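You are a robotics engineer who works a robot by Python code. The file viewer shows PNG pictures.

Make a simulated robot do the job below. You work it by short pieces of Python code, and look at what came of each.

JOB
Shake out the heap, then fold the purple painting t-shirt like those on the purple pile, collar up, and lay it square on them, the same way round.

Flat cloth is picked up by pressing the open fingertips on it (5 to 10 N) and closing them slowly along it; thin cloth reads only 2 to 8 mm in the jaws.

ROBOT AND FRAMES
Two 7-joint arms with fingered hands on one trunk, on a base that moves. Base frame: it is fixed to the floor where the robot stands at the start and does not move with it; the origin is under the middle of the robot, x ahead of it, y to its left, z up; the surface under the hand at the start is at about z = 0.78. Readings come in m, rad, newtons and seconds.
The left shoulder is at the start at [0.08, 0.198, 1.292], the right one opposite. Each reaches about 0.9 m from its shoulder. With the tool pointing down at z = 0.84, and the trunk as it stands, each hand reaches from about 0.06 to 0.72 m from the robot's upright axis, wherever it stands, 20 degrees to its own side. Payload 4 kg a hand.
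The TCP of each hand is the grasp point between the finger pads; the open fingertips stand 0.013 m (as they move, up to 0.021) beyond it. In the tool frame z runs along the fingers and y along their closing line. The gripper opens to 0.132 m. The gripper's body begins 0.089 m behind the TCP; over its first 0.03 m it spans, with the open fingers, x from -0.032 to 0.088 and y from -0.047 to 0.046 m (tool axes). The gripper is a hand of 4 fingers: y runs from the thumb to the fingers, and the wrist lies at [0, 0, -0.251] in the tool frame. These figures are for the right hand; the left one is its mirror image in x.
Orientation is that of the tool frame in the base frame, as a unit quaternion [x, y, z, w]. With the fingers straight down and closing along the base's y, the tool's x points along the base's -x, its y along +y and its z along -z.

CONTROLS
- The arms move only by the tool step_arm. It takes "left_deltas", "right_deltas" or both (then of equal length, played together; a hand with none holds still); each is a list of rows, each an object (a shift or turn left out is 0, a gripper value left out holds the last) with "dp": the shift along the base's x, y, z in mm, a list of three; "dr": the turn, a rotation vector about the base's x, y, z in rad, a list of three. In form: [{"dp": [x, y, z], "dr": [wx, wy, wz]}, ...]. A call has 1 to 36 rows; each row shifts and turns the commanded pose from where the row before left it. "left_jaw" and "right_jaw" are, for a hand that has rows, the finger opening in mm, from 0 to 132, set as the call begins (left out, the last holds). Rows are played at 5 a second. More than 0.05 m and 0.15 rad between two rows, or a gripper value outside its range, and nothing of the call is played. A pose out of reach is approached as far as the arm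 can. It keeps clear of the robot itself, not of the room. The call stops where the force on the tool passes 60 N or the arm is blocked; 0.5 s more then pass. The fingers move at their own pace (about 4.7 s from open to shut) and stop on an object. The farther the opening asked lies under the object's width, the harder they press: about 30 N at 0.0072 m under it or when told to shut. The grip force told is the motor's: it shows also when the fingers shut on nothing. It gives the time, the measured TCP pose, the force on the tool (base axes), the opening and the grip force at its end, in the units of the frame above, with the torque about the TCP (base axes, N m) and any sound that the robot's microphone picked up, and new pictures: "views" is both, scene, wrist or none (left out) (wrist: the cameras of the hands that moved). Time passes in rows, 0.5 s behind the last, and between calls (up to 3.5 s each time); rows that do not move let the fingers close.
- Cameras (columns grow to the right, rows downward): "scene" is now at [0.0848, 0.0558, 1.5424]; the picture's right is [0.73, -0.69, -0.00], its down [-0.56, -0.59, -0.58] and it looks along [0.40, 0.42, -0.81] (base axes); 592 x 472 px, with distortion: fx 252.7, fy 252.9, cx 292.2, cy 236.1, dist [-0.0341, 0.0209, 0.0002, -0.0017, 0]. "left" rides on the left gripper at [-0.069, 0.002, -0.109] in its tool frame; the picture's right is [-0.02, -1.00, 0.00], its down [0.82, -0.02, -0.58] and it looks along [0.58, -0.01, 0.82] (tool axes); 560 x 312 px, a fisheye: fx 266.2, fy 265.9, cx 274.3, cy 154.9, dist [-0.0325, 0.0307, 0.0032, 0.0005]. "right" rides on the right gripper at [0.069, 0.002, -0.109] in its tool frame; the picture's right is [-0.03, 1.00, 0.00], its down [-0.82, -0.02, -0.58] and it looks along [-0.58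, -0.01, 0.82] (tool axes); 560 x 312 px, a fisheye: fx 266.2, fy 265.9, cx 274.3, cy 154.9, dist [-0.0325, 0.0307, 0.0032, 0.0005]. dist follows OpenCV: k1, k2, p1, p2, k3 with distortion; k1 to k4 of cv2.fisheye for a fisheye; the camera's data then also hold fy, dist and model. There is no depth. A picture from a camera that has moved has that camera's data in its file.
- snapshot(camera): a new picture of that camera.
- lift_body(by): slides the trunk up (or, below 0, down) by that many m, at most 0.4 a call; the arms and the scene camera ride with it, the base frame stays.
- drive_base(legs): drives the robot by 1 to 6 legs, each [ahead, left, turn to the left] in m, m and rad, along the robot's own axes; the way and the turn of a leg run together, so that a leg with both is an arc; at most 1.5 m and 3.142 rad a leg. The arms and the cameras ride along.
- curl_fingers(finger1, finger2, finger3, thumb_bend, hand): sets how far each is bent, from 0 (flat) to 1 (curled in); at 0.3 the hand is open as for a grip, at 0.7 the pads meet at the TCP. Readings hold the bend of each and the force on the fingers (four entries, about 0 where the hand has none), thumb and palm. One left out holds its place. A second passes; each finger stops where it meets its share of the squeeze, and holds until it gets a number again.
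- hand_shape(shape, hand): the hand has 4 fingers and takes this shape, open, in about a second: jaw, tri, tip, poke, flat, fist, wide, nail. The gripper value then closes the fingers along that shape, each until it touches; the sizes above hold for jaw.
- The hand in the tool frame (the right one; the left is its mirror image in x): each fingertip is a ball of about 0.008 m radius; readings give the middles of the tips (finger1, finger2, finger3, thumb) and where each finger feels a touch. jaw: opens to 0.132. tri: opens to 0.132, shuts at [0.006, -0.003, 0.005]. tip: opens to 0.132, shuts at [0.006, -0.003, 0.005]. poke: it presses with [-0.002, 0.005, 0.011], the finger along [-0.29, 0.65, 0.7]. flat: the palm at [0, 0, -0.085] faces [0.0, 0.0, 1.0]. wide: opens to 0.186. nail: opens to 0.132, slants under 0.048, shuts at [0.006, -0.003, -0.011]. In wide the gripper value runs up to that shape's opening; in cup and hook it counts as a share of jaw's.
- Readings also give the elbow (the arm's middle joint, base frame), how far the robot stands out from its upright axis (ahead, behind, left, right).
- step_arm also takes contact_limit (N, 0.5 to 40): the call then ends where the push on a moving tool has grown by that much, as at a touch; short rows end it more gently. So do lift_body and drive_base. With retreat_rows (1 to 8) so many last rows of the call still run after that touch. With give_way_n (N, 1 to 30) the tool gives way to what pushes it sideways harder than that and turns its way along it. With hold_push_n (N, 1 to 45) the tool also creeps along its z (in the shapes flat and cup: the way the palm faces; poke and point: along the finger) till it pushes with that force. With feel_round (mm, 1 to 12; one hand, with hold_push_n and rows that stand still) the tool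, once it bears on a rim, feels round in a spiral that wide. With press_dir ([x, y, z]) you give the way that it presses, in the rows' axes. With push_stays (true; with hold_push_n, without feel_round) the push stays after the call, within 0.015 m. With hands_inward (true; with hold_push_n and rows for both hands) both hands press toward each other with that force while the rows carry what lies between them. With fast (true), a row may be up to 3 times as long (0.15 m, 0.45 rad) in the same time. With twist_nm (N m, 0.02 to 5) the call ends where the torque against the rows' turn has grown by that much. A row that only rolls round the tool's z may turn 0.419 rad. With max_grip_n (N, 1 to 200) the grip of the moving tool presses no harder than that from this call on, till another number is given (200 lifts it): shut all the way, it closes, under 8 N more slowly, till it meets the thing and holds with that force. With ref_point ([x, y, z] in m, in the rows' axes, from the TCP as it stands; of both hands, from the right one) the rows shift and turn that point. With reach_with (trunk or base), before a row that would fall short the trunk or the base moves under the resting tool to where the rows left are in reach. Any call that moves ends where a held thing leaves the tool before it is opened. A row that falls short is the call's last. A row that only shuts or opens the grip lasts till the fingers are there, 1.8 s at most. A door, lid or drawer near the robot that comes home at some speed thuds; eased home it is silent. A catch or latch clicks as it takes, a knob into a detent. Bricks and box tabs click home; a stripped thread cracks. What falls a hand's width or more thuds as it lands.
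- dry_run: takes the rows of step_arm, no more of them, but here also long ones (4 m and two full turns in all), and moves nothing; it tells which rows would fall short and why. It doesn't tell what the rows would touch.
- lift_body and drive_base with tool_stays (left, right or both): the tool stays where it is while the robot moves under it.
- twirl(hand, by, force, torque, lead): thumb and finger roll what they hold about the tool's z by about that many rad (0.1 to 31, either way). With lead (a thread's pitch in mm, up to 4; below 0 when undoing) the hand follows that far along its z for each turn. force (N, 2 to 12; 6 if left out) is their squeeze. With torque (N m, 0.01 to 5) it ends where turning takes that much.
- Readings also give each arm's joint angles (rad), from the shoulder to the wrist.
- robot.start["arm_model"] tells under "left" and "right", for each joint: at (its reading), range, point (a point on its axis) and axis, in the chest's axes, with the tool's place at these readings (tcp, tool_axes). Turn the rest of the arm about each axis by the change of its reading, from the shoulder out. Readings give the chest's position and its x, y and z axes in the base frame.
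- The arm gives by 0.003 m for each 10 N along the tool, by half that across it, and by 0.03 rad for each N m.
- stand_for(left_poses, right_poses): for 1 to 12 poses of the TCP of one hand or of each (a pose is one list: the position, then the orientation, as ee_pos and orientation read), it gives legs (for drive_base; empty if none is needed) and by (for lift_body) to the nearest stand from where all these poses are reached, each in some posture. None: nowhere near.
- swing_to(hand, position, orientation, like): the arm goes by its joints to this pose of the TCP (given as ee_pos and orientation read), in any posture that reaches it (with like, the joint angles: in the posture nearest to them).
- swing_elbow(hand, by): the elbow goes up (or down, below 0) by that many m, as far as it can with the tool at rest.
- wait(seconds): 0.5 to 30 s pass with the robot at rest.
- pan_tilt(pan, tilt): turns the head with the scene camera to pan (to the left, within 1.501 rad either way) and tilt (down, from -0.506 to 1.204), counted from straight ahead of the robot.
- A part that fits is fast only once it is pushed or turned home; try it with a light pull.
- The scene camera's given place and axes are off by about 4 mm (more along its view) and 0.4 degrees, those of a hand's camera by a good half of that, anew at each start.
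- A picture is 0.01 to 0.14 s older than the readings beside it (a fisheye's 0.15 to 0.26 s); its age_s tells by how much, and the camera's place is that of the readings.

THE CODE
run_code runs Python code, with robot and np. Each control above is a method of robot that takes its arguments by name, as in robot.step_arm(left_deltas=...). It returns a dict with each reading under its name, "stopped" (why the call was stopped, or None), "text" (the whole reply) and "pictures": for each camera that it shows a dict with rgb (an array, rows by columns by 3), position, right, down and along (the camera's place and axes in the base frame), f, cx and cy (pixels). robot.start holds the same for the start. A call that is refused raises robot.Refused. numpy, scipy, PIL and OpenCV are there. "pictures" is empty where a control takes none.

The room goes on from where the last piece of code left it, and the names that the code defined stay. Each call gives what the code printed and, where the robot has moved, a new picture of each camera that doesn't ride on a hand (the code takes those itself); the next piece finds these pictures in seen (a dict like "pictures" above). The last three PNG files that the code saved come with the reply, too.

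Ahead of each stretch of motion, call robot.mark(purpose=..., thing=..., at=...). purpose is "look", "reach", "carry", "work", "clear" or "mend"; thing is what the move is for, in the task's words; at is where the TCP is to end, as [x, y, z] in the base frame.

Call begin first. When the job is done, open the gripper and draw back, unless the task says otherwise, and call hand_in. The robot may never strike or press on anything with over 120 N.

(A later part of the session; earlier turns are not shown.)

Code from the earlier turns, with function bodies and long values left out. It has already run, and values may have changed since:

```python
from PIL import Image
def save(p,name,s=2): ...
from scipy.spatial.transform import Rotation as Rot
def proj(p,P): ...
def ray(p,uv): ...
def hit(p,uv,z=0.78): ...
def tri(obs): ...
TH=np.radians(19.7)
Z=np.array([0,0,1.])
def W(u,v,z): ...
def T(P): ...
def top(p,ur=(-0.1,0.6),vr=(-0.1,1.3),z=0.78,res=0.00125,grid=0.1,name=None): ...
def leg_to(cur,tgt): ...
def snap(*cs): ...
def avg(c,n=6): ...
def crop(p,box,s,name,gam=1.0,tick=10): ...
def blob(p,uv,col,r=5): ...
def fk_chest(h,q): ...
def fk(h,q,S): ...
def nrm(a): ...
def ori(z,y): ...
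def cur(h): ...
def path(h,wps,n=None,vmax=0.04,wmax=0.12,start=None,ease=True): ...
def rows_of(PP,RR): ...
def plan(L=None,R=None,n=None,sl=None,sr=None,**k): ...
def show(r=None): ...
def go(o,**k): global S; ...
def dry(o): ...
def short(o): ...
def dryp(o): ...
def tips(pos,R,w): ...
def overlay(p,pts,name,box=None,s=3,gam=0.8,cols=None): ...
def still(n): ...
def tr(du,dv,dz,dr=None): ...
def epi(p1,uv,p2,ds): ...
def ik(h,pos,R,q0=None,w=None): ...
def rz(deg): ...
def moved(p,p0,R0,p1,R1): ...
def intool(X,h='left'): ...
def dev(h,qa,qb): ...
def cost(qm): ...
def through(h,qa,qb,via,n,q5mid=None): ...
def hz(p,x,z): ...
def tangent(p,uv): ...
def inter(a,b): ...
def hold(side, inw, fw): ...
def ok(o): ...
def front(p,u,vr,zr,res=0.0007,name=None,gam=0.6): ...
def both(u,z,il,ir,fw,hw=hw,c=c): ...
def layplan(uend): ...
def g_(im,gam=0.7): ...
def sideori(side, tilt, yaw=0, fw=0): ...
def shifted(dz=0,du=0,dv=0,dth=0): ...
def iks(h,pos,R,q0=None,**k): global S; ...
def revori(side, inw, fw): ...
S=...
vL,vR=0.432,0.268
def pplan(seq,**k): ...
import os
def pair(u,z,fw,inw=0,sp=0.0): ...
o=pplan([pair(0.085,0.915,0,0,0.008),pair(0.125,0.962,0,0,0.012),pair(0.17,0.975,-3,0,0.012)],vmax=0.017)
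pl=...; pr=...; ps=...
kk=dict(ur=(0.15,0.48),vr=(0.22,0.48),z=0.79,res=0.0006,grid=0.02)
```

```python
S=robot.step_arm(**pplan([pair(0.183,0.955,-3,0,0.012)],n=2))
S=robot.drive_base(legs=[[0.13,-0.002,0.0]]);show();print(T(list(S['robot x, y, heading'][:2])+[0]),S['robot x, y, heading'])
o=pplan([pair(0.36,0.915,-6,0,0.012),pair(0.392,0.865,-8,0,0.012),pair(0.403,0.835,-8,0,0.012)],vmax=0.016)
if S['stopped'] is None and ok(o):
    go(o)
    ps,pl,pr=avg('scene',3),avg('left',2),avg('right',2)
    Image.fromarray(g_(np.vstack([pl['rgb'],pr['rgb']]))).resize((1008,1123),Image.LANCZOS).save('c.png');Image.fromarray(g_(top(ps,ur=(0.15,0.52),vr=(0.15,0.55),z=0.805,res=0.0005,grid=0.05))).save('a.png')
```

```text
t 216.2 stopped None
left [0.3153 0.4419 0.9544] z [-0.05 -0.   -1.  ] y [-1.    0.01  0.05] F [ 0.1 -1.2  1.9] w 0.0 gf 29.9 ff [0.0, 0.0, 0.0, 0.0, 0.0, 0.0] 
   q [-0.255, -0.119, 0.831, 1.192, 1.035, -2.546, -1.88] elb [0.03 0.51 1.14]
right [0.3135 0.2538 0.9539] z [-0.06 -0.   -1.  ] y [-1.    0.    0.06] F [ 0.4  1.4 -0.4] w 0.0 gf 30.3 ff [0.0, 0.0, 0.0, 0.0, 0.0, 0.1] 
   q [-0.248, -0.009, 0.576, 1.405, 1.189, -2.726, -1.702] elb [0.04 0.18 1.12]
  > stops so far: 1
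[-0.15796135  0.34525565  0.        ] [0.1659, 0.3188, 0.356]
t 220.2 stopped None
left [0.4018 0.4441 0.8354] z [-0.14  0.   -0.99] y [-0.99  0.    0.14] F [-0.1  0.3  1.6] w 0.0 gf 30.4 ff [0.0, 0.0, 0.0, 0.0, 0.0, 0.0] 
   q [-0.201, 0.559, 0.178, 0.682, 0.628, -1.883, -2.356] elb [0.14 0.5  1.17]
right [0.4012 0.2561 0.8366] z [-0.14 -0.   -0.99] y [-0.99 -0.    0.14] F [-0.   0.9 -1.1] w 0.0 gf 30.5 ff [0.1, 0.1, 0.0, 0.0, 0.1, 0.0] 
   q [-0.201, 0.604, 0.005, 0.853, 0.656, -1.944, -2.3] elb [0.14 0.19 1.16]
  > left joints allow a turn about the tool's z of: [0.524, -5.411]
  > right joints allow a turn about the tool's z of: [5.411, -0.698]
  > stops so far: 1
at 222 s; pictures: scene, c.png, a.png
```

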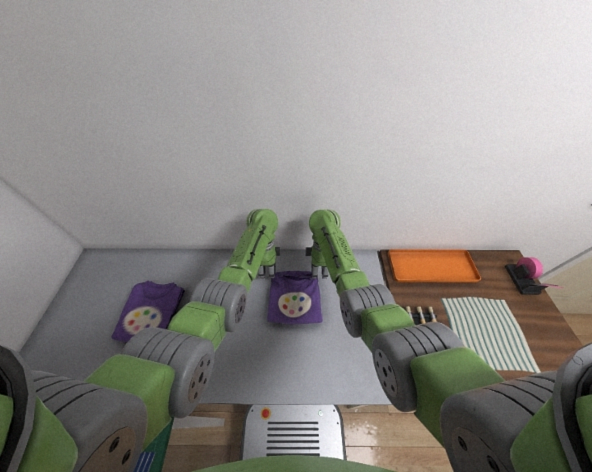

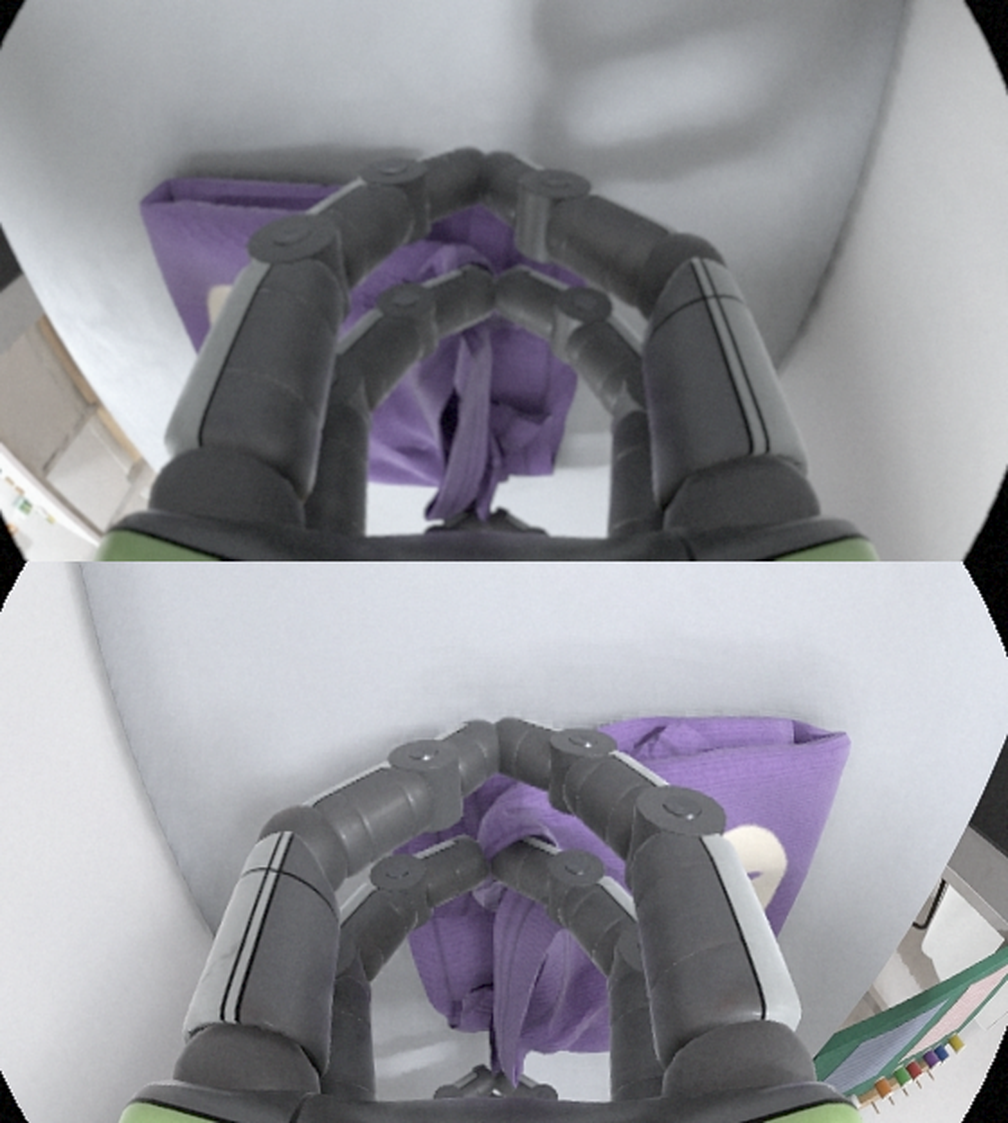

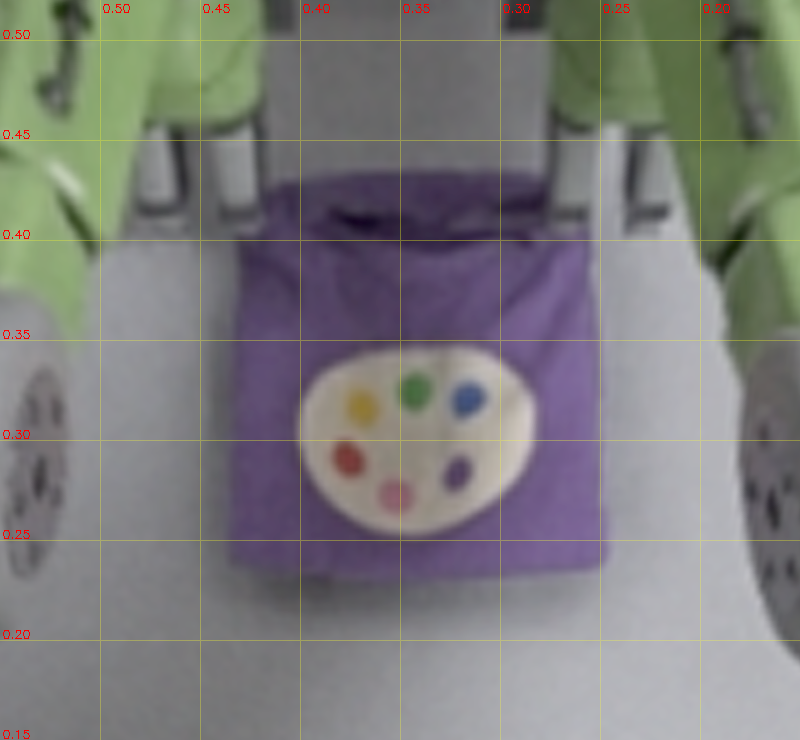

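```python
e=pair(0.407,0.82,-8,0,0.010)
o=pplan([e],n=3)
o2=pplan([pair(0.43,0.826,0,0,0.010),pair(0.458,0.833,10,0,0.010),pair(0.455,0.875,15,0,0.025),pair(0.36,0.93,15,8,0.06)],vmax=0.02,sl=e[0],sr=e[1])
if ok({k_:o[k_]+o2[k_] for k_ in o}):
    S=robot.step_arm(**o)
    robot.mark(purpose='clear',thing='shoulders of the t-shirt',at=list(W(0.36,vR-0.06,0.93)))
    S=robot.step_arm(left_deltas=still(4),right_deltas=still(4),left_jaw=20,right_jaw=20)
    go(o2)
    ps,pl,pr=avg('scene',6),avg('left',3),avg('right',3);P14=dict(scene=ps,left=pl,right=pr)
    Image.fromarray(g_(np.vstack([pl['rgb'],pr['rgb']]))).resize((1008,1123),Image.LANCZOS).save('c.png');Image.fromarray(g_(top(ps,ur=(0.15,0.52),vr=(0.15,0.55),z=0.805,res=0.0005,grid=0.05))).save('a.png')
```

```text
t 231.2 stopped None
left [0.3598 0.4918 0.9304] z [ 0.26 -0.14 -0.96] y [-0.96  0.   -0.26] F [1.3 0.7 0.9] w 0.0209 gf 0.1 ff [0.1, 0.0, 0.1, 0.0, 0.1, 0.0] 
   q [-0.054, -0.152, 0.559, 1.499, 0.787, -1.997, -2.431] elb [-0.01  0.54  1.1 ]
right [0.3596 0.2074 0.9306] z [ 0.25  0.14 -0.96] y [-0.97  0.   -0.25] F [ 0.5 -0.1 -1.1] w 0.0205 gf 0.0 ff [0.0, 0.2, 0.0, 0.0, 0.0, 0.0] 
   q [-0.054, -0.038, 0.325, 1.663, 0.827, -2.072, -2.361] elb [-0.    0.15  1.09]
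  > left joints allow a turn about the tool's z of: [0.524, -5.585]
  > right joints allow a turn about the tool's z of: [5.411, -0.524]
  > stops so far: 1
at 231 s; pictures: scene, c.png, a.png
```

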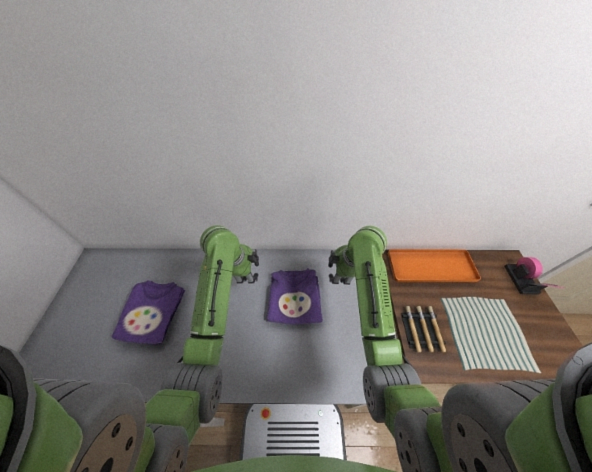

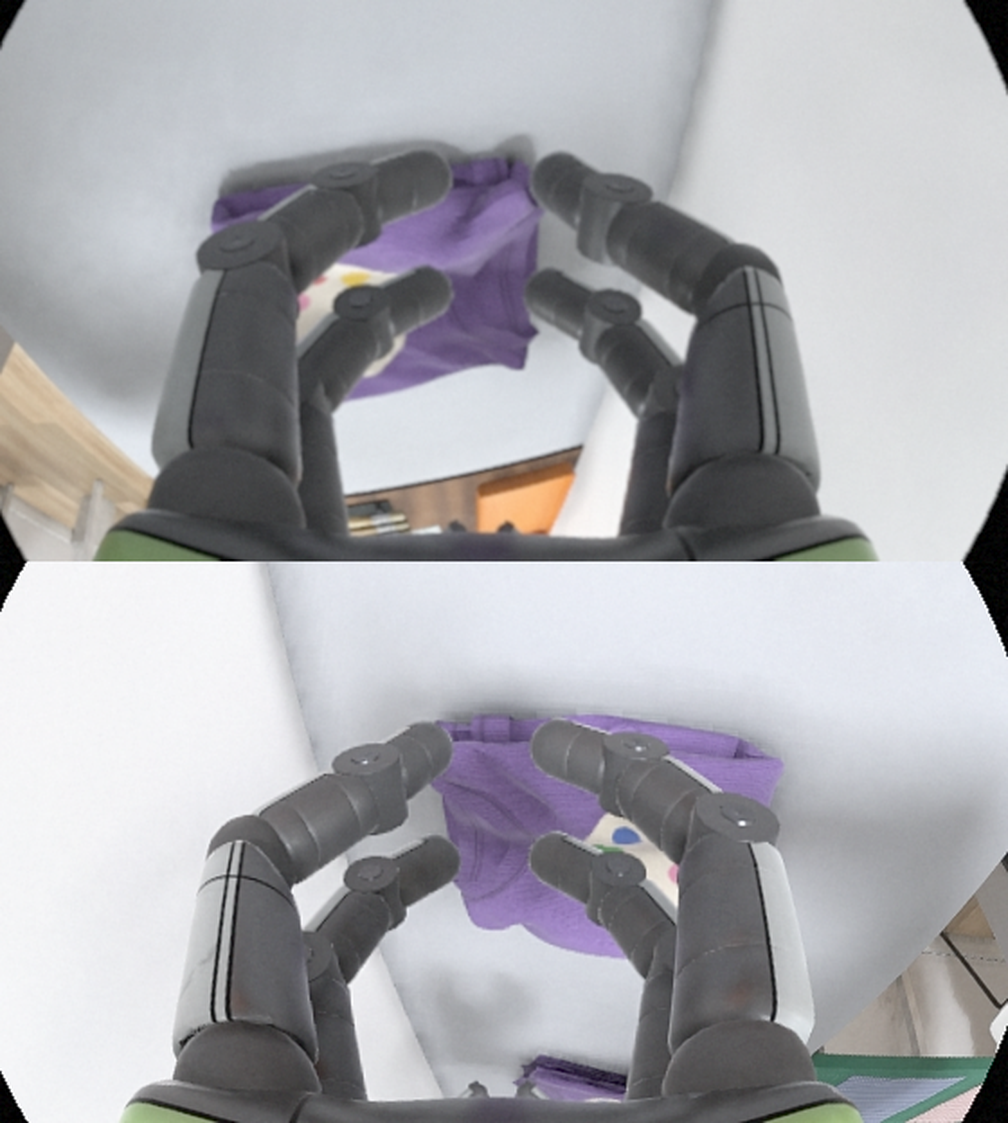

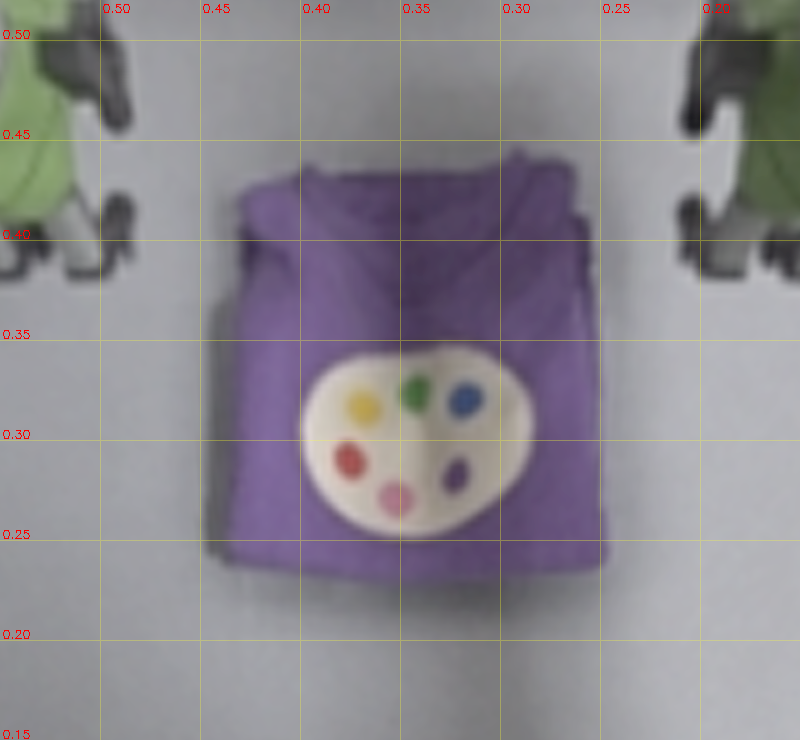

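```python
ps=avg('scene',10);P14['scene']=ps
a=top(ps,ur=(0.12,0.42),vr=(0.70,1.0),z=0.824,res=0.0005,grid=0.05);b=top(ps,ur=(0.19,0.49),vr=(0.195,0.495),z=0.81,res=0.0005,grid=0.05)
Image.fromarray(g_(np.hstack([a,b]),0.6)).save('a.png')
pl,pr=P14['left'],P14['right']
crop(pl,(105,70,310,230),5,'b.png',0.7,20);crop(pr,(235,70,445,230),5,'c.png',0.8,20)
ob=[(pr,blob(pr,(347,152),'b',8)),(ps,blob(ps,(301,299),'b',3))];print([u for _,u in ob]);X,e=tri(ob);print('blue',T(X).round(3),e)
for n,o in dict(nearL=[(pl,(118,120)),(ps,(265,321))],nearR=[(pr,(434,112)),(ps,(322,321))],tipR=[(pl,(299,185)),(ps,(308.5,269))]).items():
    X,e=tri(o);print(n,T(X).round(3),e)
```

```text
[(346.60699927502804, 152.12027944374879), (301.14512471655325, 298.34467120181404)]
blue [0.316 0.316 0.81 ] [array([-1.8,  0.9]), array([0.3, 0.6])]
nearL [0.237 0.442 0.805] [array([0.5, 0.3]), array([-0.1,  0.1])]
nearR [0.237 0.247 0.81 ] [array([-0.4,  0.3]), array([0.1, 0.1])]
tipR [0.44  0.287 0.801] [array([2.3, 0.6]), array([-0. ,  0.9])]
at 231 s; pictures: a.png, b.png, c.png
```

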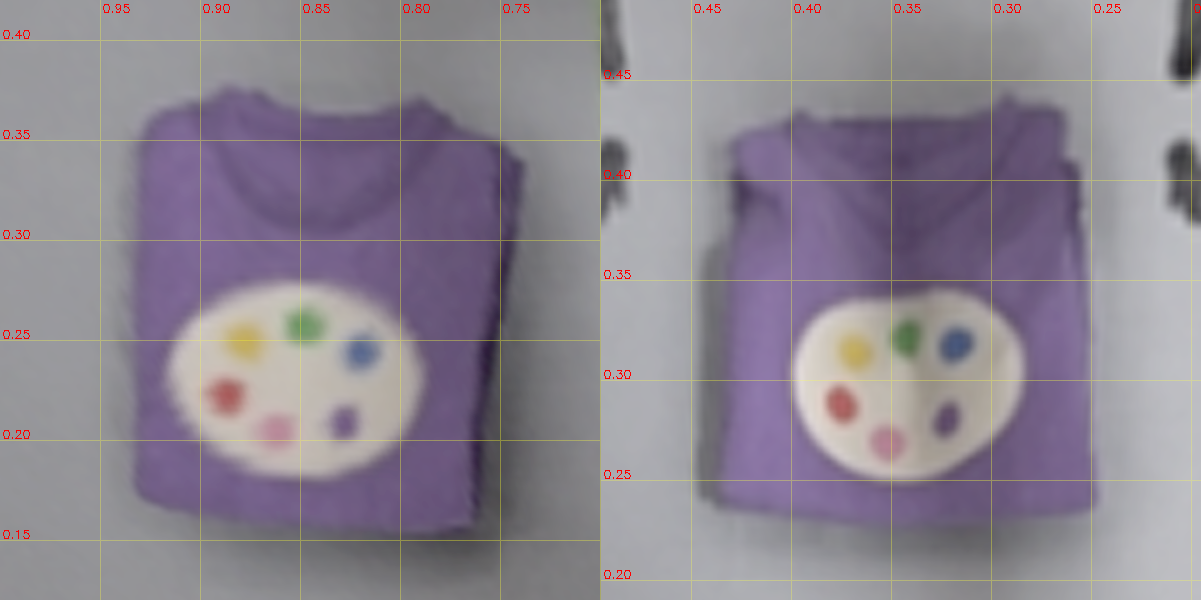

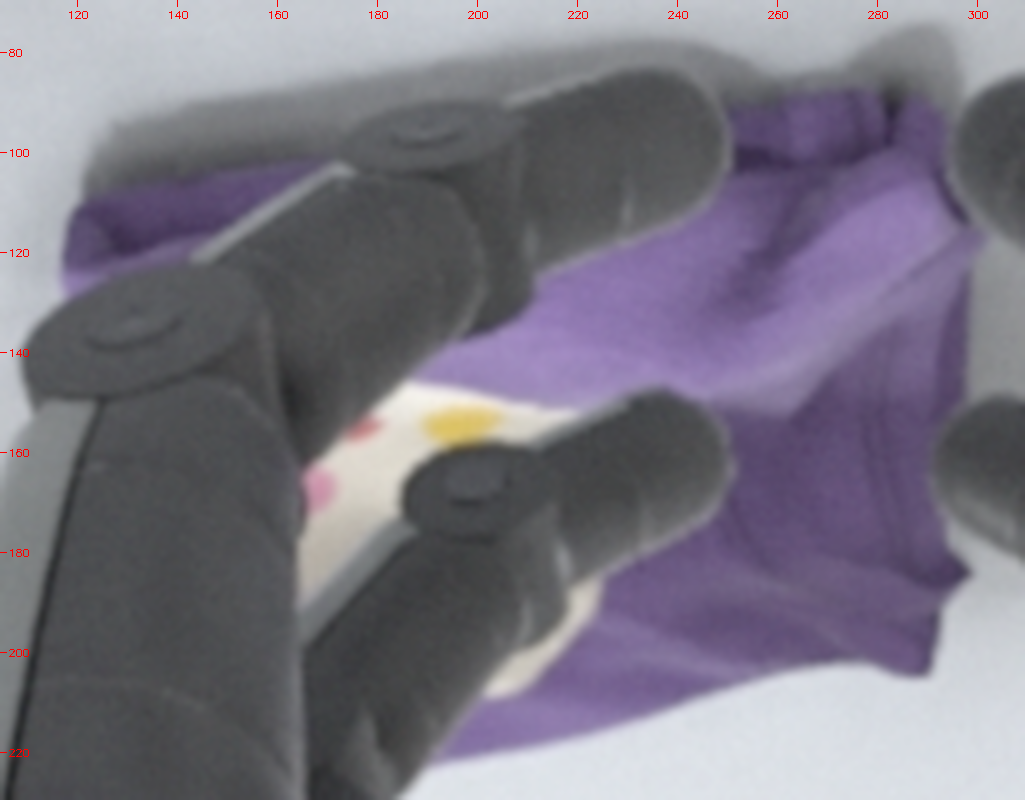

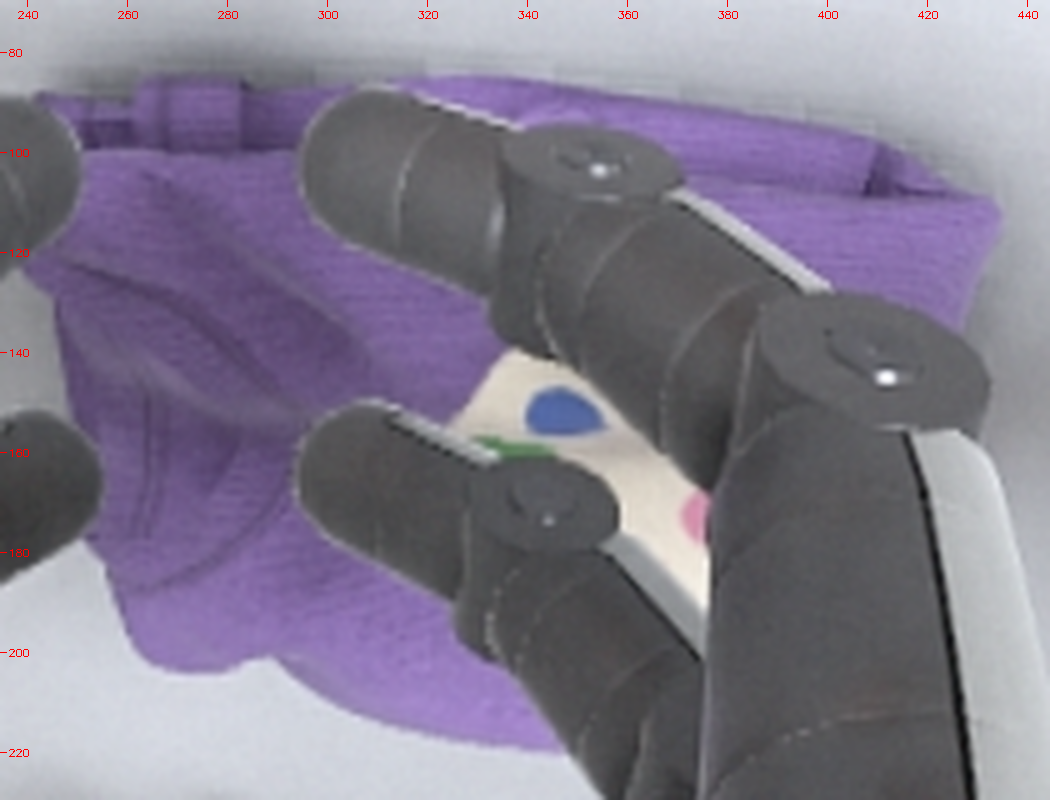

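```python
def dori(side,al,psi,yaw=0):
    a=np.radians(al);p=np.radians(-side*psi+yaw);d=np.array([np.cos(p),np.sin(p),0])
    return ori(d*np.sin(a)-Z*np.cos(a),-(d*np.cos(a)+Z*np.sin(a)))
HW=0.062
def cpair(u,v,z,al,psi=28,yaw=0,hw=None):
    hw=hw or HW;e=np.array([-np.sin(np.radians(yaw)),np.cos(np.radians(yaw)),0]);c=np.array([u,v,z])
    return (c+e*hw,dori(1,al,psi,yaw)),(c-e*hw,dori(-1,al,psi,yaw))
def base_now(): 
    x,y,h=S['robot x, y, heading'];t=T([x,y,0]);return t[0],t[1],h-TH
def emu(pr_,bu,bv,bth,dz=0):
    u0,v0,t0=base_now();D=Rot.from_rotvec([0,0,t0-np.radians(bth)])
    return tuple((np.array([u0,v0,-dz])+D.apply(np.array(p)-np.array([bu,bv,0])),D*R) for p,R in pr_)
hang=cpair(0.27,0.343,1.04,40)
drape=lambda:[cpair(0.39,0.833,1.03,42,yaw=-4),cpair(0.30,0.839,0.94,45,yaw=-4),cpair(0.18,0.847,0.85,48,yaw=-4),cpair(0.13,0.85,0.88,48,yaw=-4,hw=0.09)]
for bu,bv,bth,dz in [(-0.2,0.37,35,0),(-0.2,0.37,25,0),(-0.2,0.39,20,0),(-0.16,0.36,25,0),(-0.25,0.40,30,0),(-0.25,0.40,40,0),(-0.3,0.45,25,0)]:
    seq=[hang]+[emu(p,bu,bv,bth,dz) for p in drape()]
    o=pplan(seq,n=36);t=robot.dry_run(**o)['text']
    print((bu,bv,bth,dz),' | '.join(l[:150] for l in t.split('\n') if 'fingertips' not in l))
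```

```text
(-0.2, 0.37, 35, 0) left hand would fall short: row 14, 15, 16, 17, 18, 19, 20, 21, 22, 23, 24, 25, 26, 27, 28, 29, 30, 31, 32, 33 (row 14: joint 7 at its end (1 is at th | right hand would fall short: row 23, 24, 25, 26, 27, 28, 29, 30, 31, 32, 33 (row 23: the arm would meet the other arm; short by 0.005 m and 0.0 rad; t
(-0.2, 0.37, 25, 0) left hand would fall short: row 14, 15, 16, 17, 18, 19, 20, 21, 22, 23, 24, 25, 26, 27, 28, 29, 30, 31, 32, 33 (row 14: joint 7 at its end (1 is at th | right hand would fall short: row 22, 23, 24, 25, 26, 27, 28, 29, 30, 31, 32, 33 (row 22: the arm would meet the other arm; short by 0.01 m and 0.035 r
(-0.2, 0.39, 20, 0) left hand would fall short: row 14, 15, 16, 17, 18, 19, 20, 21, 22, 23, 24, 25, 26, 27, 28, 29, 30, 31, 32, 33 (row 14: joint 7 at its end (1 is at th | right hand would fall short: row 21, 22, 23, 24, 25, 26, 27, 28, 29, 30, 31, 32 (row 21: the arm would meet the other arm; short by 0.012 m and 0.017 
(-0.16, 0.36, 25, 0) left hand would fall short: row 14, 15, 16, 17, 18, 19, 20, 21, 22, 23, 24, 25, 26, 27, 28, 29, 30, 31, 32, 33 (row 14: joint 7 at its end (1 is at th | right hand would fall short: row 20, 21, 22, 23, 24, 25, 26, 27, 28, 29, 30, 31, 32, 33 (row 20: the arm would meet the other arm; short by 0.007 m an
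(-0.25, 0.4, 30, 0) left hand would fall short: row 14, 15, 16, 17, 18, 19, 20, 21, 22, 23, 24, 25, 26, 27, 28, 29, 30, 31, 32, 33 (row 14: joint 7 at its end (1 is at th | right hand would fall short: row 24, 25, 26, 27, 28, 29, 30, 31, 32, 33 (row 24: the arm would meet the other arm; short by 0.015 m and 0.0 rad; the l
(-0.25, 0.4, 40, 0) left hand would fall short: row 15, 16, 17, 18, 19, 20, 21, 22, 23, 24, 25, 26, 27, 28, 29, 30, 31, 32, 33 (row 15: joint 7 at its end (1 is at the sh | right hand would fall short: row 25, 26, 27, 28, 29, 30, 31, 32 (row 25: the arm would meet the other arm; short by 0.012 m and 0.0 rad; another postu
(-0.3, 0.45, 25, 0) left hand would fall short: row 15, 16, 17, 18, 19, 20, 21, 22, 23, 24, 25, 26, 27, 28, 29, 30, 31, 32, 33 (row 15: joint 7 at its end (1 is at the sh | right hand would fall short: row 25, 26, 27, 28, 29, 30, 31, 32, 33 (row 25: the arm would meet the other arm; short by 0.02 m and 0.0 rad; another po
at 231 s; pictures: scene
```

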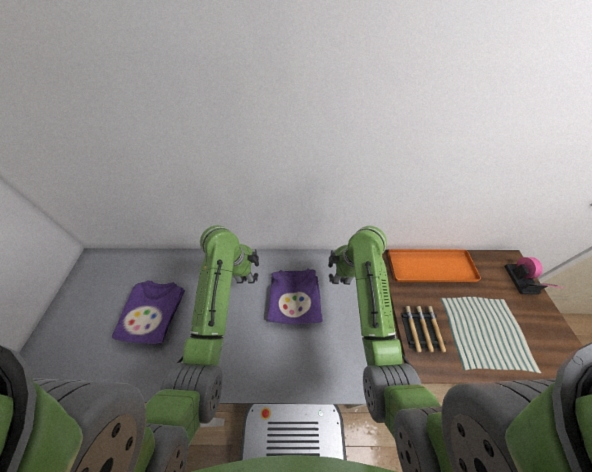

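```python
def dori(side,al,psi,yaw=0):
    a=np.radians(al);p=np.radians(-side*psi+yaw);d=np.array([np.cos(p),np.sin(p),0])
    return ori(d*np.sin(a)-Z*np.cos(a),side*(d*np.cos(a)+Z*np.sin(a)))
def cpair(u,v,z,al,psi=(30,30),yaw=0,hw=None):
    hw=hw or HW;e=np.array([-np.sin(np.radians(yaw)),np.cos(np.radians(yaw)),0]);c=np.array([u,v,z])
    al=al if isinstance(al,tuple) else (al,al)
    return (c+e*hw,dori(1,al[0],psi[0],yaw)),(c-e*hw,dori(-1,al[1],psi[1],yaw))
def multi(seq,ns):
    # fixed row counts per segment
    out={}
    for j,h in enumerate(('left','right')):
        st=cur(h);rows=[]
        for s,n in zip(seq,ns):
            rows+=rows_of(*path(h,[s[j]],n=n,start=st,ease=False));st=s[j]
        out[h+'_deltas']=rows
    return out
import re
def brief(o):
    t=robot.dry_run(**o)['text'];r=[]
    for l in t.split('\n'):
        if 'fall short' in l:
            m=re.match(r'(\w+) hand would fall short: row ([\d, ]+) \(row \d+: ([^;]*); short by ([^;]*)',l);rs=m.group(2).split(', ');r.append(f"{m.group(1)} {rs[0]}-{rs[-1]} {m.group(3)[:40]} {m.group(4)}")
    return r or 'OK'
mid=(((0.33,0.47,0.92),sideori(1,10,0,10)),((0.33,0.22,0.92),revori(-1,10,15)))
for psi in ((30,30),(45,45)):
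  for bu,bv,bth,dz in [(-0.2,0.37,35,0),(-0.2,0.39,20,0),(-0.25,0.40,30,0),(-0.25,0.40,40,0),(-0.33,0.47,20,0)]:
    seq=[mid,cpair(0.27,0.343,1.04,40,psi)]+[emu(p,bu,bv,bth,dz) for p in [cpair(0.39,0.833,1.03,42,psi,-4),cpair(0.30,0.839,0.94,45,psi,-4),cpair(0.18,0.847,0.85,45,psi,-4),cpair(0.14,0.85,0.88,45,psi,-4,0.09)]]
    print(psi,(bu,bv,bth,dz),brief(multi(seq,[5,5,10,5,7,4])))
```

```text
(30, 30) (-0.2, 0.37, 35, 0) ['left 20-26 the arm is stretched 0.025 m and 0.052 rad']
(30, 30) (-0.2, 0.39, 20, 0) OK
(30, 30) (-0.25, 0.4, 30, 0) ['left 20-26 the arm is stretched 0.031 m and 0.052 rad']
(30, 30) (-0.25, 0.4, 40, 0) ['left 19-34 the arm is stretched 0.017 m and 0.035 rad']
(30, 30) (-0.33, 0.47, 20, 0) ['left 20-24 the arm is stretched 0.032 m and 0.035 rad']
(45, 45) (-0.2, 0.37, 35, 0) ['left 19-36 the arm is stretched 0.021 m and 0.035 rad']
(45, 45) (-0.2, 0.39, 20, 0) ['left 20-22 the arm is stretched 0.016 m and 0.017 rad']
(45, 45) (-0.25, 0.4, 30, 0) ['left 19-36 the arm is stretched 0.026 m and 0.035 rad']
(45, 45) (-0.25, 0.4, 40, 0) ['left 18-36 the arm is stretched 0.009 m and 0.017 rad']
(45, 45) (-0.33, 0.47, 20, 0) ['left 19-32 the arm is stretched 0.026 m and 0.017 rad']
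at 231 s; pictures: scene
```

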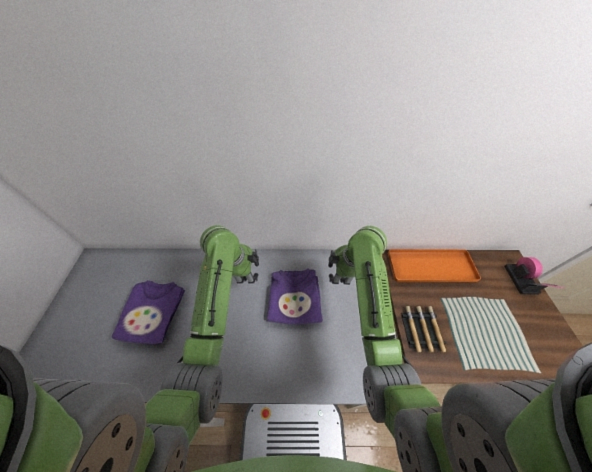

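```python
psi=(30,30)
for bu,bv,bth in [(-0.17,0.38,20),(-0.16,0.36,20),(-0.16,0.37,15),(-0.16,0.365,25),(-0.18,0.38,23)]:
  for hw in (0.062,0.045,0.03):
    seq=[mid,cpair(0.27,0.343,1.04,40,psi)]+[emu(p,bu,bv,bth) for p in [cpair(0.39,0.833,1.03,42,psi,-4,hw),cpair(0.30,0.839,0.94,45,psi,-4,hw),cpair(0.18,0.847,0.85,45,psi,-4,hw),cpair(0.14,0.85,0.88,45,psi,-4,hw+0.03)]]
    print((bu,bv,bth),hw,brief(multi(seq,[5,5,10,5,7,4])))
for hw in (0.062,0.045):
    print('grasp',hw,brief(multi([mid,cpair(0.22,0.343,0.86,22,psi,0,hw+0.015),cpair(0.24,0.343,0.805,22,psi,0,hw),cpair(0.27,0.343,0.92,30,psi,0,hw),cpair(0.28,0.343,1.04,40,psi,0,hw)],[8,8,6,6,6])))
```

```text
(-0.17, 0.38, 20) 0.062 OK
(-0.17, 0.38, 20) 0.045 OK
(-0.17, 0.38, 20) 0.03 OK
(-0.16, 0.36, 20) 0.062 OK
(-0.16, 0.36, 20) 0.045 OK
(-0.16, 0.36, 20) 0.03 ['right 31-33 the arm is stretched 0.021 m and 0.0 rad']
(-0.16, 0.37, 15) 0.062 OK
(-0.16, 0.37, 15) 0.045 ['right 32-32 the arm is stretched 0.011 m and 0.0 rad']
(-0.16, 0.37, 15) 0.03 ['right 30-33 the arm is stretched 0.011 m and 0.0 rad']
(-0.16, 0.365, 25) 0.062 OK
(-0.16, 0.365, 25) 0.045 OK
(-0.16, 0.365, 25) 0.03 OK
(-0.18, 0.38, 23) 0.062 OK
(-0.18, 0.38, 23) 0.045 OK
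(-0.18, 0.38, 23) 0.03 OK
grasp 0.062 OK
grasp 0.045 OK
at 231 s; pictures: scene
```

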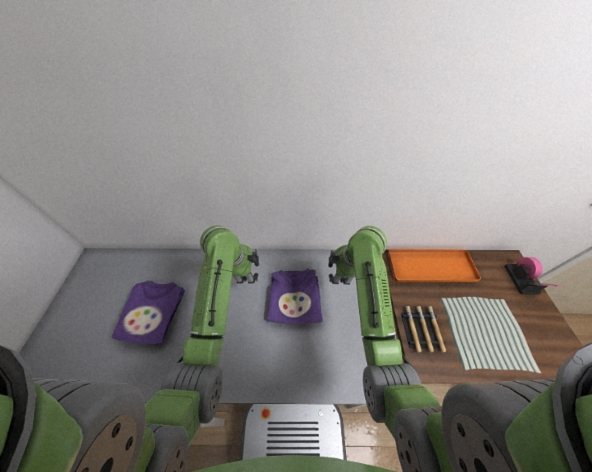

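```python
psi=(24,24);HW=0.063
for hw in (0.063,0.048):
    seq=[mid,cpair(0.27,0.343,1.04,40,psi)]+[emu(p,-0.17,0.375,23) for p in [cpair(0.39,0.833,1.03,42,psi,-4,hw),cpair(0.30,0.839,0.94,45,psi,-4,hw),cpair(0.18,0.847,0.85,48,psi,-4,hw),cpair(0.14,0.85,0.88,48,psi,-4,hw+0.03)]]
    print(hw,brief(multi(seq,[5,5,10,5,7,4])))
G=cpair(0.233,0.3435,0.806,22,psi)
pre_=cpair(0.215,0.3435,0.858,22,psi,0,HW+0.01)
o=plan(L=[((0.29,0.47,0.91),sideori(1,10,0,15)),pre_[0]],R=[pre_[1]],vmax=0.03,wmax=0.135);print(len(o['left_deltas']))
if ok(o):
    robot.mark(purpose='reach',thing='folded t-shirt, corners of its fold',at=list(W(*G[1][0])))
    go(o,left_jaw=42,right_jaw=42)
    ps,pl,pr=avg('scene',3),avg('left',3),avg('right',3);P15=dict(scene=ps,left=pl,right=pr)
    tl=np.vstack([tips(*G[0],0.042)]);tr_=np.vstack([tips(*G[1],0.042)]);print(T(tl).round(3),T(tr_).round(3))
    overlay(pl,tl,'a.png',(100,0,460,240),3);overlay(pr,tr_,'b.png',(100,0,460,240),3)
```

```text
0.063 OK
0.048 OK
25
t 237.2 stopped None
left [0.2153 0.4168 0.858 ] z [ 0.35 -0.15 -0.93] y [ 0.85 -0.37  0.38] F [-0.5  0.4  2.7] w 0.0418 gf 0.1 ff [0.0, 0.0, 0.0, 0.0, 0.0, 0.0] 
   q [-0.408, -0.726, 0.705, 1.634, 0.422, -1.454, 0.401] elb [-0.15  0.57  1.11]
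right [0.217  0.2715 0.8582] z [ 0.34  0.16 -0.93] y [-0.85 -0.38 -0.38] F [-0.1  0.1 -0.2] w 0.0423 gf 0.1 ff [0.0, 0.0, 0.0, 0.0, 0.0, 0.0] 
   q [-0.372, -0.447, 0.178, 1.977, 0.487, -1.578, -2.714] elb [-0.15  0.12  1.08]
  > left joints allow a turn about the tool's z of: [3.316, -2.618]
  > right joints allow a turn about the tool's z of: [5.76, -0.175]
  > stops so far: 1
[[0.267 0.411 0.812]
 [0.252 0.378 0.812]
 [0.203 0.4   0.791]
 [0.217 0.433 0.791]] [[0.217 0.254 0.791]
 [0.203 0.287 0.791]
 [0.252 0.309 0.812]
 [0.267 0.276 0.812]]
at 237 s; pictures: scene, a.png, b.png
```

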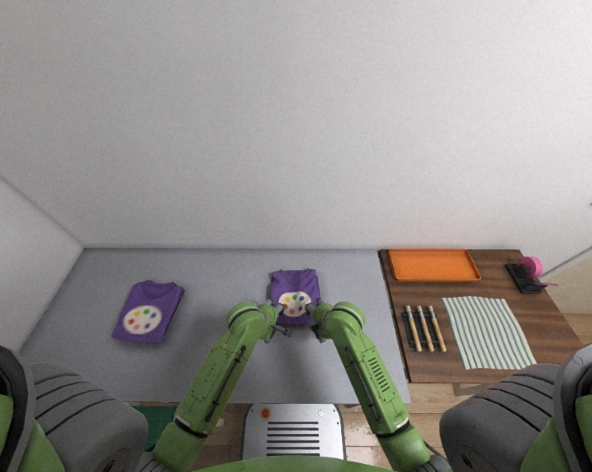

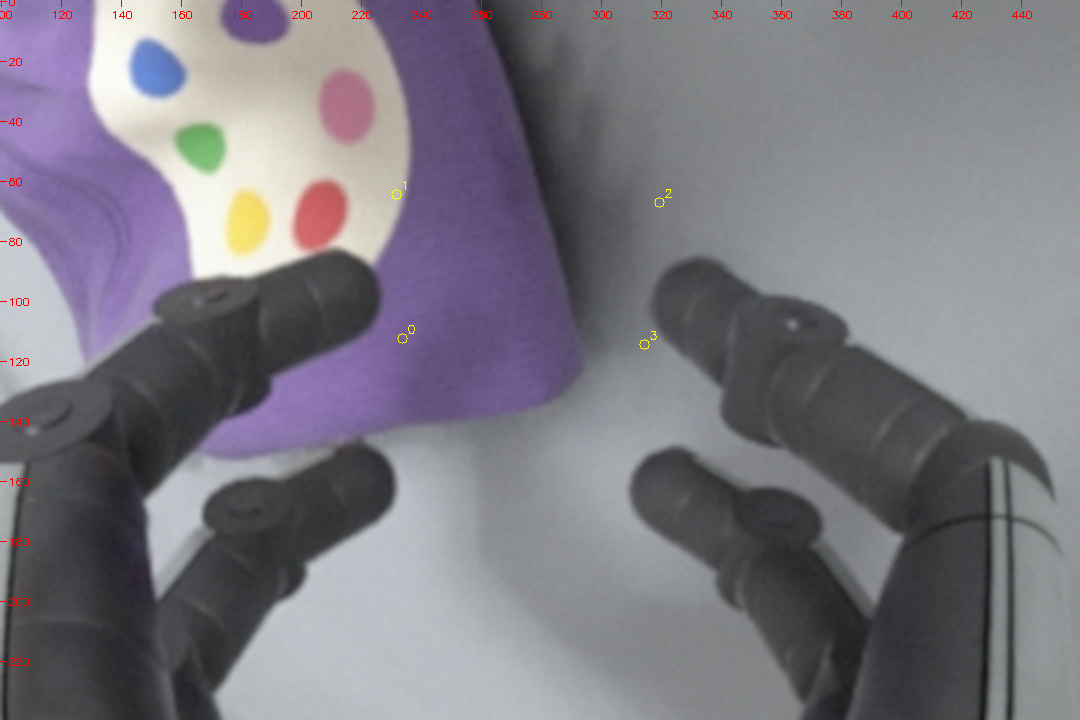

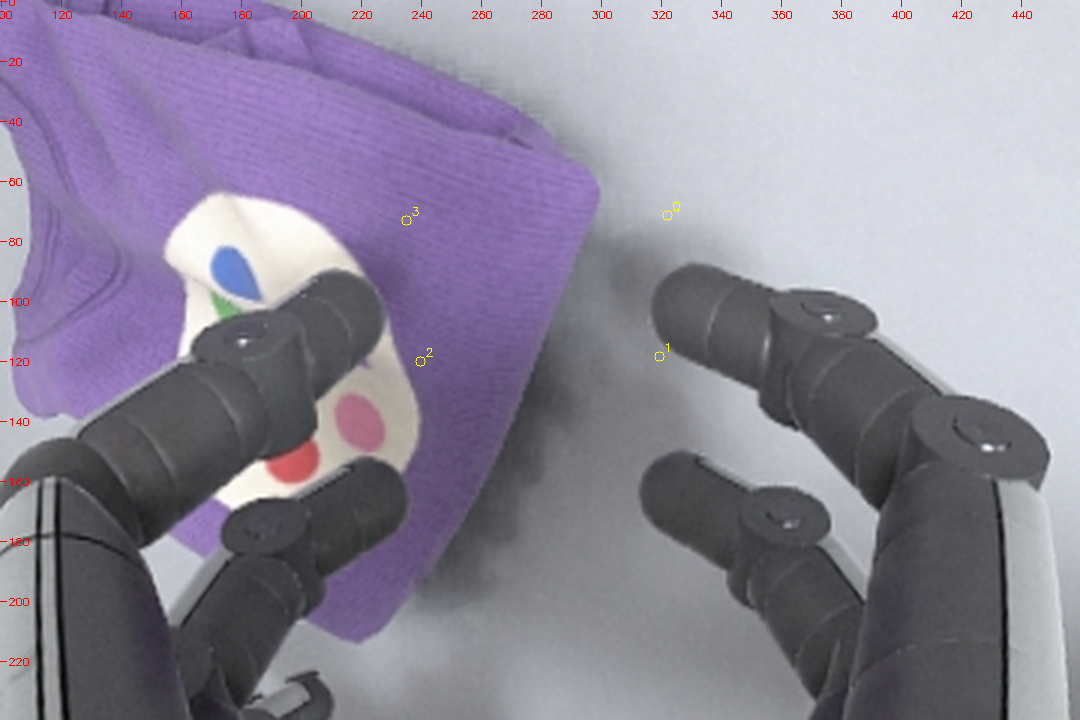

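```python
G=cpair(0.240,0.3435,0.8075,22,psi)
o=pplan([cpair(0.230,0.3435,0.825,22,psi,0,HW+0.004),G],vmax=0.018)
if ok(o):
    S=robot.step_arm(**o)
    rr=[tr(0,0,-1)]+still(3)
    go(dict(left_deltas=rr,right_deltas=rr),hold_push_n=6,press_dir=[0,0,-1])
    pl,pr=snap('left','right');Image.fromarray(g_(np.vstack([pl['rgb'],pr['rgb']]))).resize((840,936),Image.LANCZOS).save('a.png')
    cp,sp=np.cos(np.radians(24)),np.sin(np.radians(24))
    go(dict(left_deltas=[tr(1.4*cp,-1.4*sp*0.5,-0.9)]*8+still(2),right_deltas=[tr(1.4*cp,1.4*sp*0.5,-0.9)]*8+still(2)),hold_push_n=6,press_dir=[0,0,-1],left_jaw=0,right_jaw=0)
    pl,pr=snap('left','right');Image.fromarray(g_(np.vstack([pl['rgb'],pr['rgb']]))).resize((1008,1123),Image.LANCZOS).save('b.png')
```

```text
t 240.1 stopped None
left [0.2394 0.406  0.8044] z [ 0.34 -0.15 -0.93] y [ 0.85 -0.37  0.38] F [-1.2  0.8  5.8] w 0.0412 gf 0.1 ff [0.1, 0.1, 0.0, 0.1, 3.6, 0.1] 
   q [-0.41, -0.56, 0.604, 1.44, 0.367, -1.293, 0.342] elb [-0.12  0.56  1.1 ]
right [0.2398 0.2804 0.803 ] z [ 0.35  0.15 -0.93] y [-0.84 -0.38 -0.38] F [-0.3 -0.8  5.7] w 0.0421 gf 0.0 ff [2.7, 2.8, 0.0, 0.1, 0.0, 0.0] 
   q [-0.38, -0.325, 0.105, 1.773, 0.396, -1.379, -2.782] elb [-0.13  0.13  1.08]
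  > left joints allow a turn about the tool's z of: [3.316, -2.618]
  > right joints allow a turn about the tool's z of: [5.76, -0.175]
  > stops so far: 1
t 242.6 stopped None
left [0.2504 0.4041 0.7975] z [ 0.35 -0.15 -0.93] y [ 0.85 -0.37  0.38] F [ 0.5 -1.8  5.5] w 0.0004 gf 30.3 ff [0.0, 0.1, 0.0, 0.0, 0.1, 0.0] 
   q [-0.401, -0.517, 0.59, 1.396, 0.365, -1.272, 0.326] elb [-0.11  0.56  1.1 ]
right [0.2519 0.2838 0.7983] z [ 0.35  0.15 -0.92] y [-0.84 -0.38 -0.39] F [0.4 2.2 6.8] w 0.0065 gf 30.3 ff [0.1, 0.0, 0.0, 0.1, 0.0, 0.0] 
   q [-0.375, -0.29, 0.098, 1.733, 0.389, -1.351, -2.8] elb [-0.12  0.13  1.08]
  > left joints allow a turn about the tool's z of: [3.316, -2.618]
  > right joints allow a turn about the tool's z of: [5.76, -0.175]
  > stops so far: 1
at 243 s; pictures: scene, a.png, b.png
```

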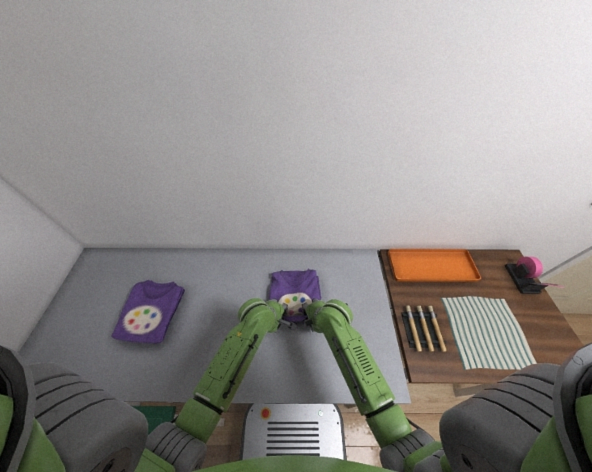

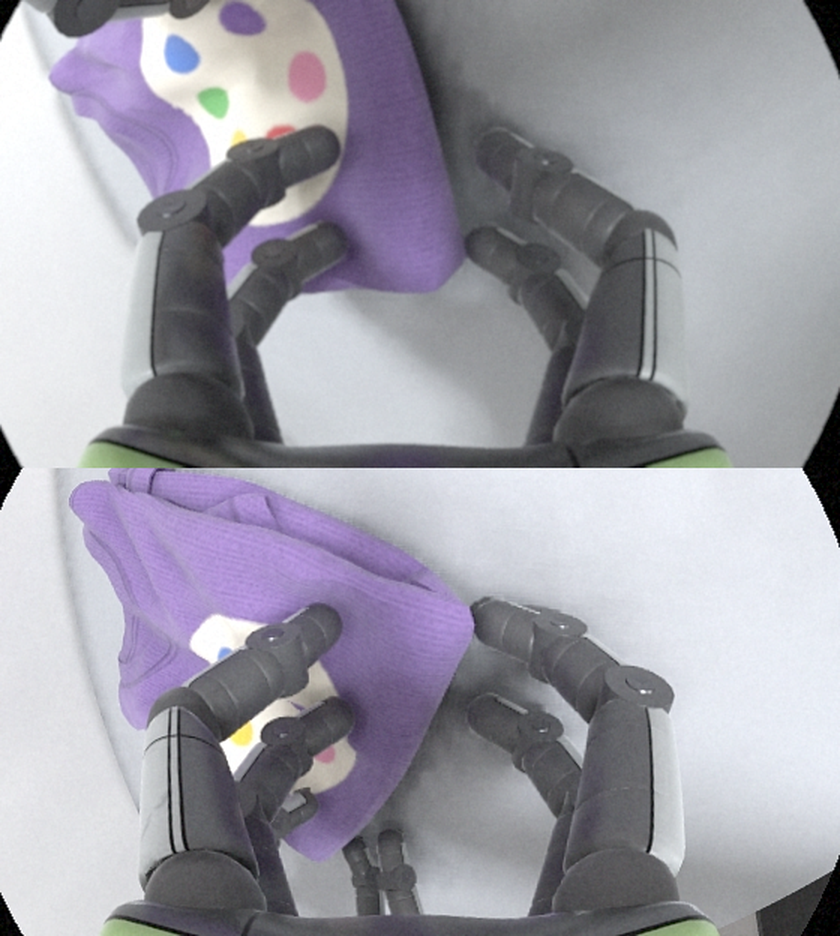

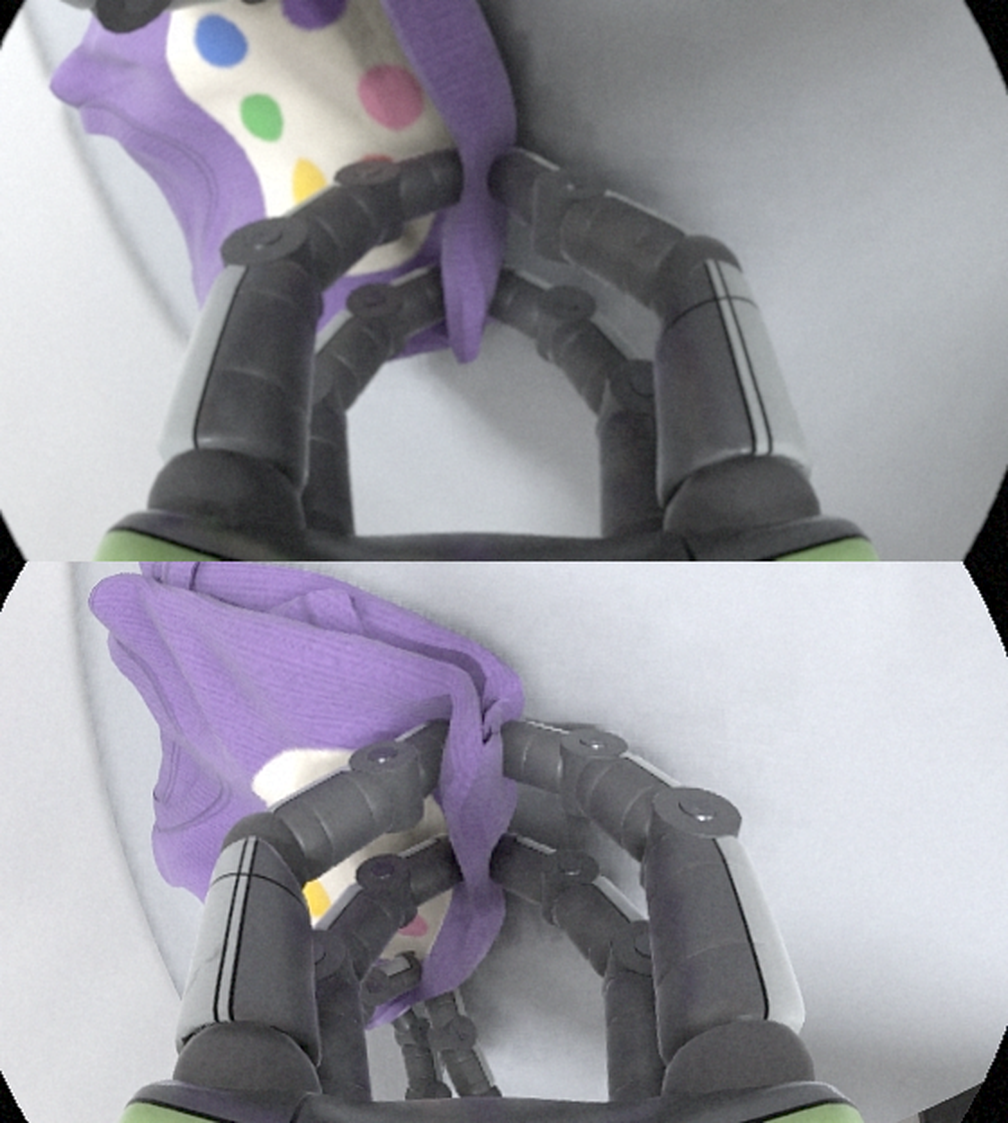

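```python
HW=0.0612
robot.mark(purpose='carry',thing='folded t-shirt to the purple pile',at=list(W(0.18,0.786,0.85)))
o=pplan([cpair(0.255,0.344,0.83,25,psi),cpair(0.29,0.344,0.92,32,psi),cpair(0.325,0.344,1.0,38,psi),cpair(0.33,0.344,1.05,40,psi)],vmax=0.022)
if ok(o):
    go(o)
    ps,pl,pr=snap('scene','left','right')
    Image.fromarray(g_(np.vstack([pl['rgb'],pr['rgb']]))).resize((1008,1123),Image.LANCZOS).save('b.png');crop(ps,(235,220,360,350),6,'a.png',0.5)
```

```text
t 247.0 stopped None
left [0.3303 0.4058 1.0482] z [ 0.58 -0.26 -0.77] y [ 0.71 -0.32  0.63] F [ 1.1 -0.8  1.5] w 0.0005 gf 29.5 ff [0.1, 0.0, 0.0, 0.0, 0.0, 0.0] 
   q [-0.276, -0.642, 0.984, 1.73, 0.602, -1.665, 0.365] elb [-0.09  0.55  1.13]
right [0.3277 0.2815 1.0462] z [ 0.58  0.25 -0.78] y [-0.71 -0.31 -0.63] F [ 1.3 -0.2 -1.7] w 0.0065 gf 30.7 ff [0.0, 0.0, 0.0, 0.0, 0.0, 0.1] 
   q [-0.251, -0.34, 0.468, 2.084, 0.684, -1.855, -2.672] elb [-0.08  0.15  1.09]
  > left joints allow a turn about the tool's z of: [3.491, -2.793]
  > right joints allow a turn about the tool's z of: [5.76, -0.349]
  > stops so far: 1
at 248 s; pictures: scene, b.png, a.png
```

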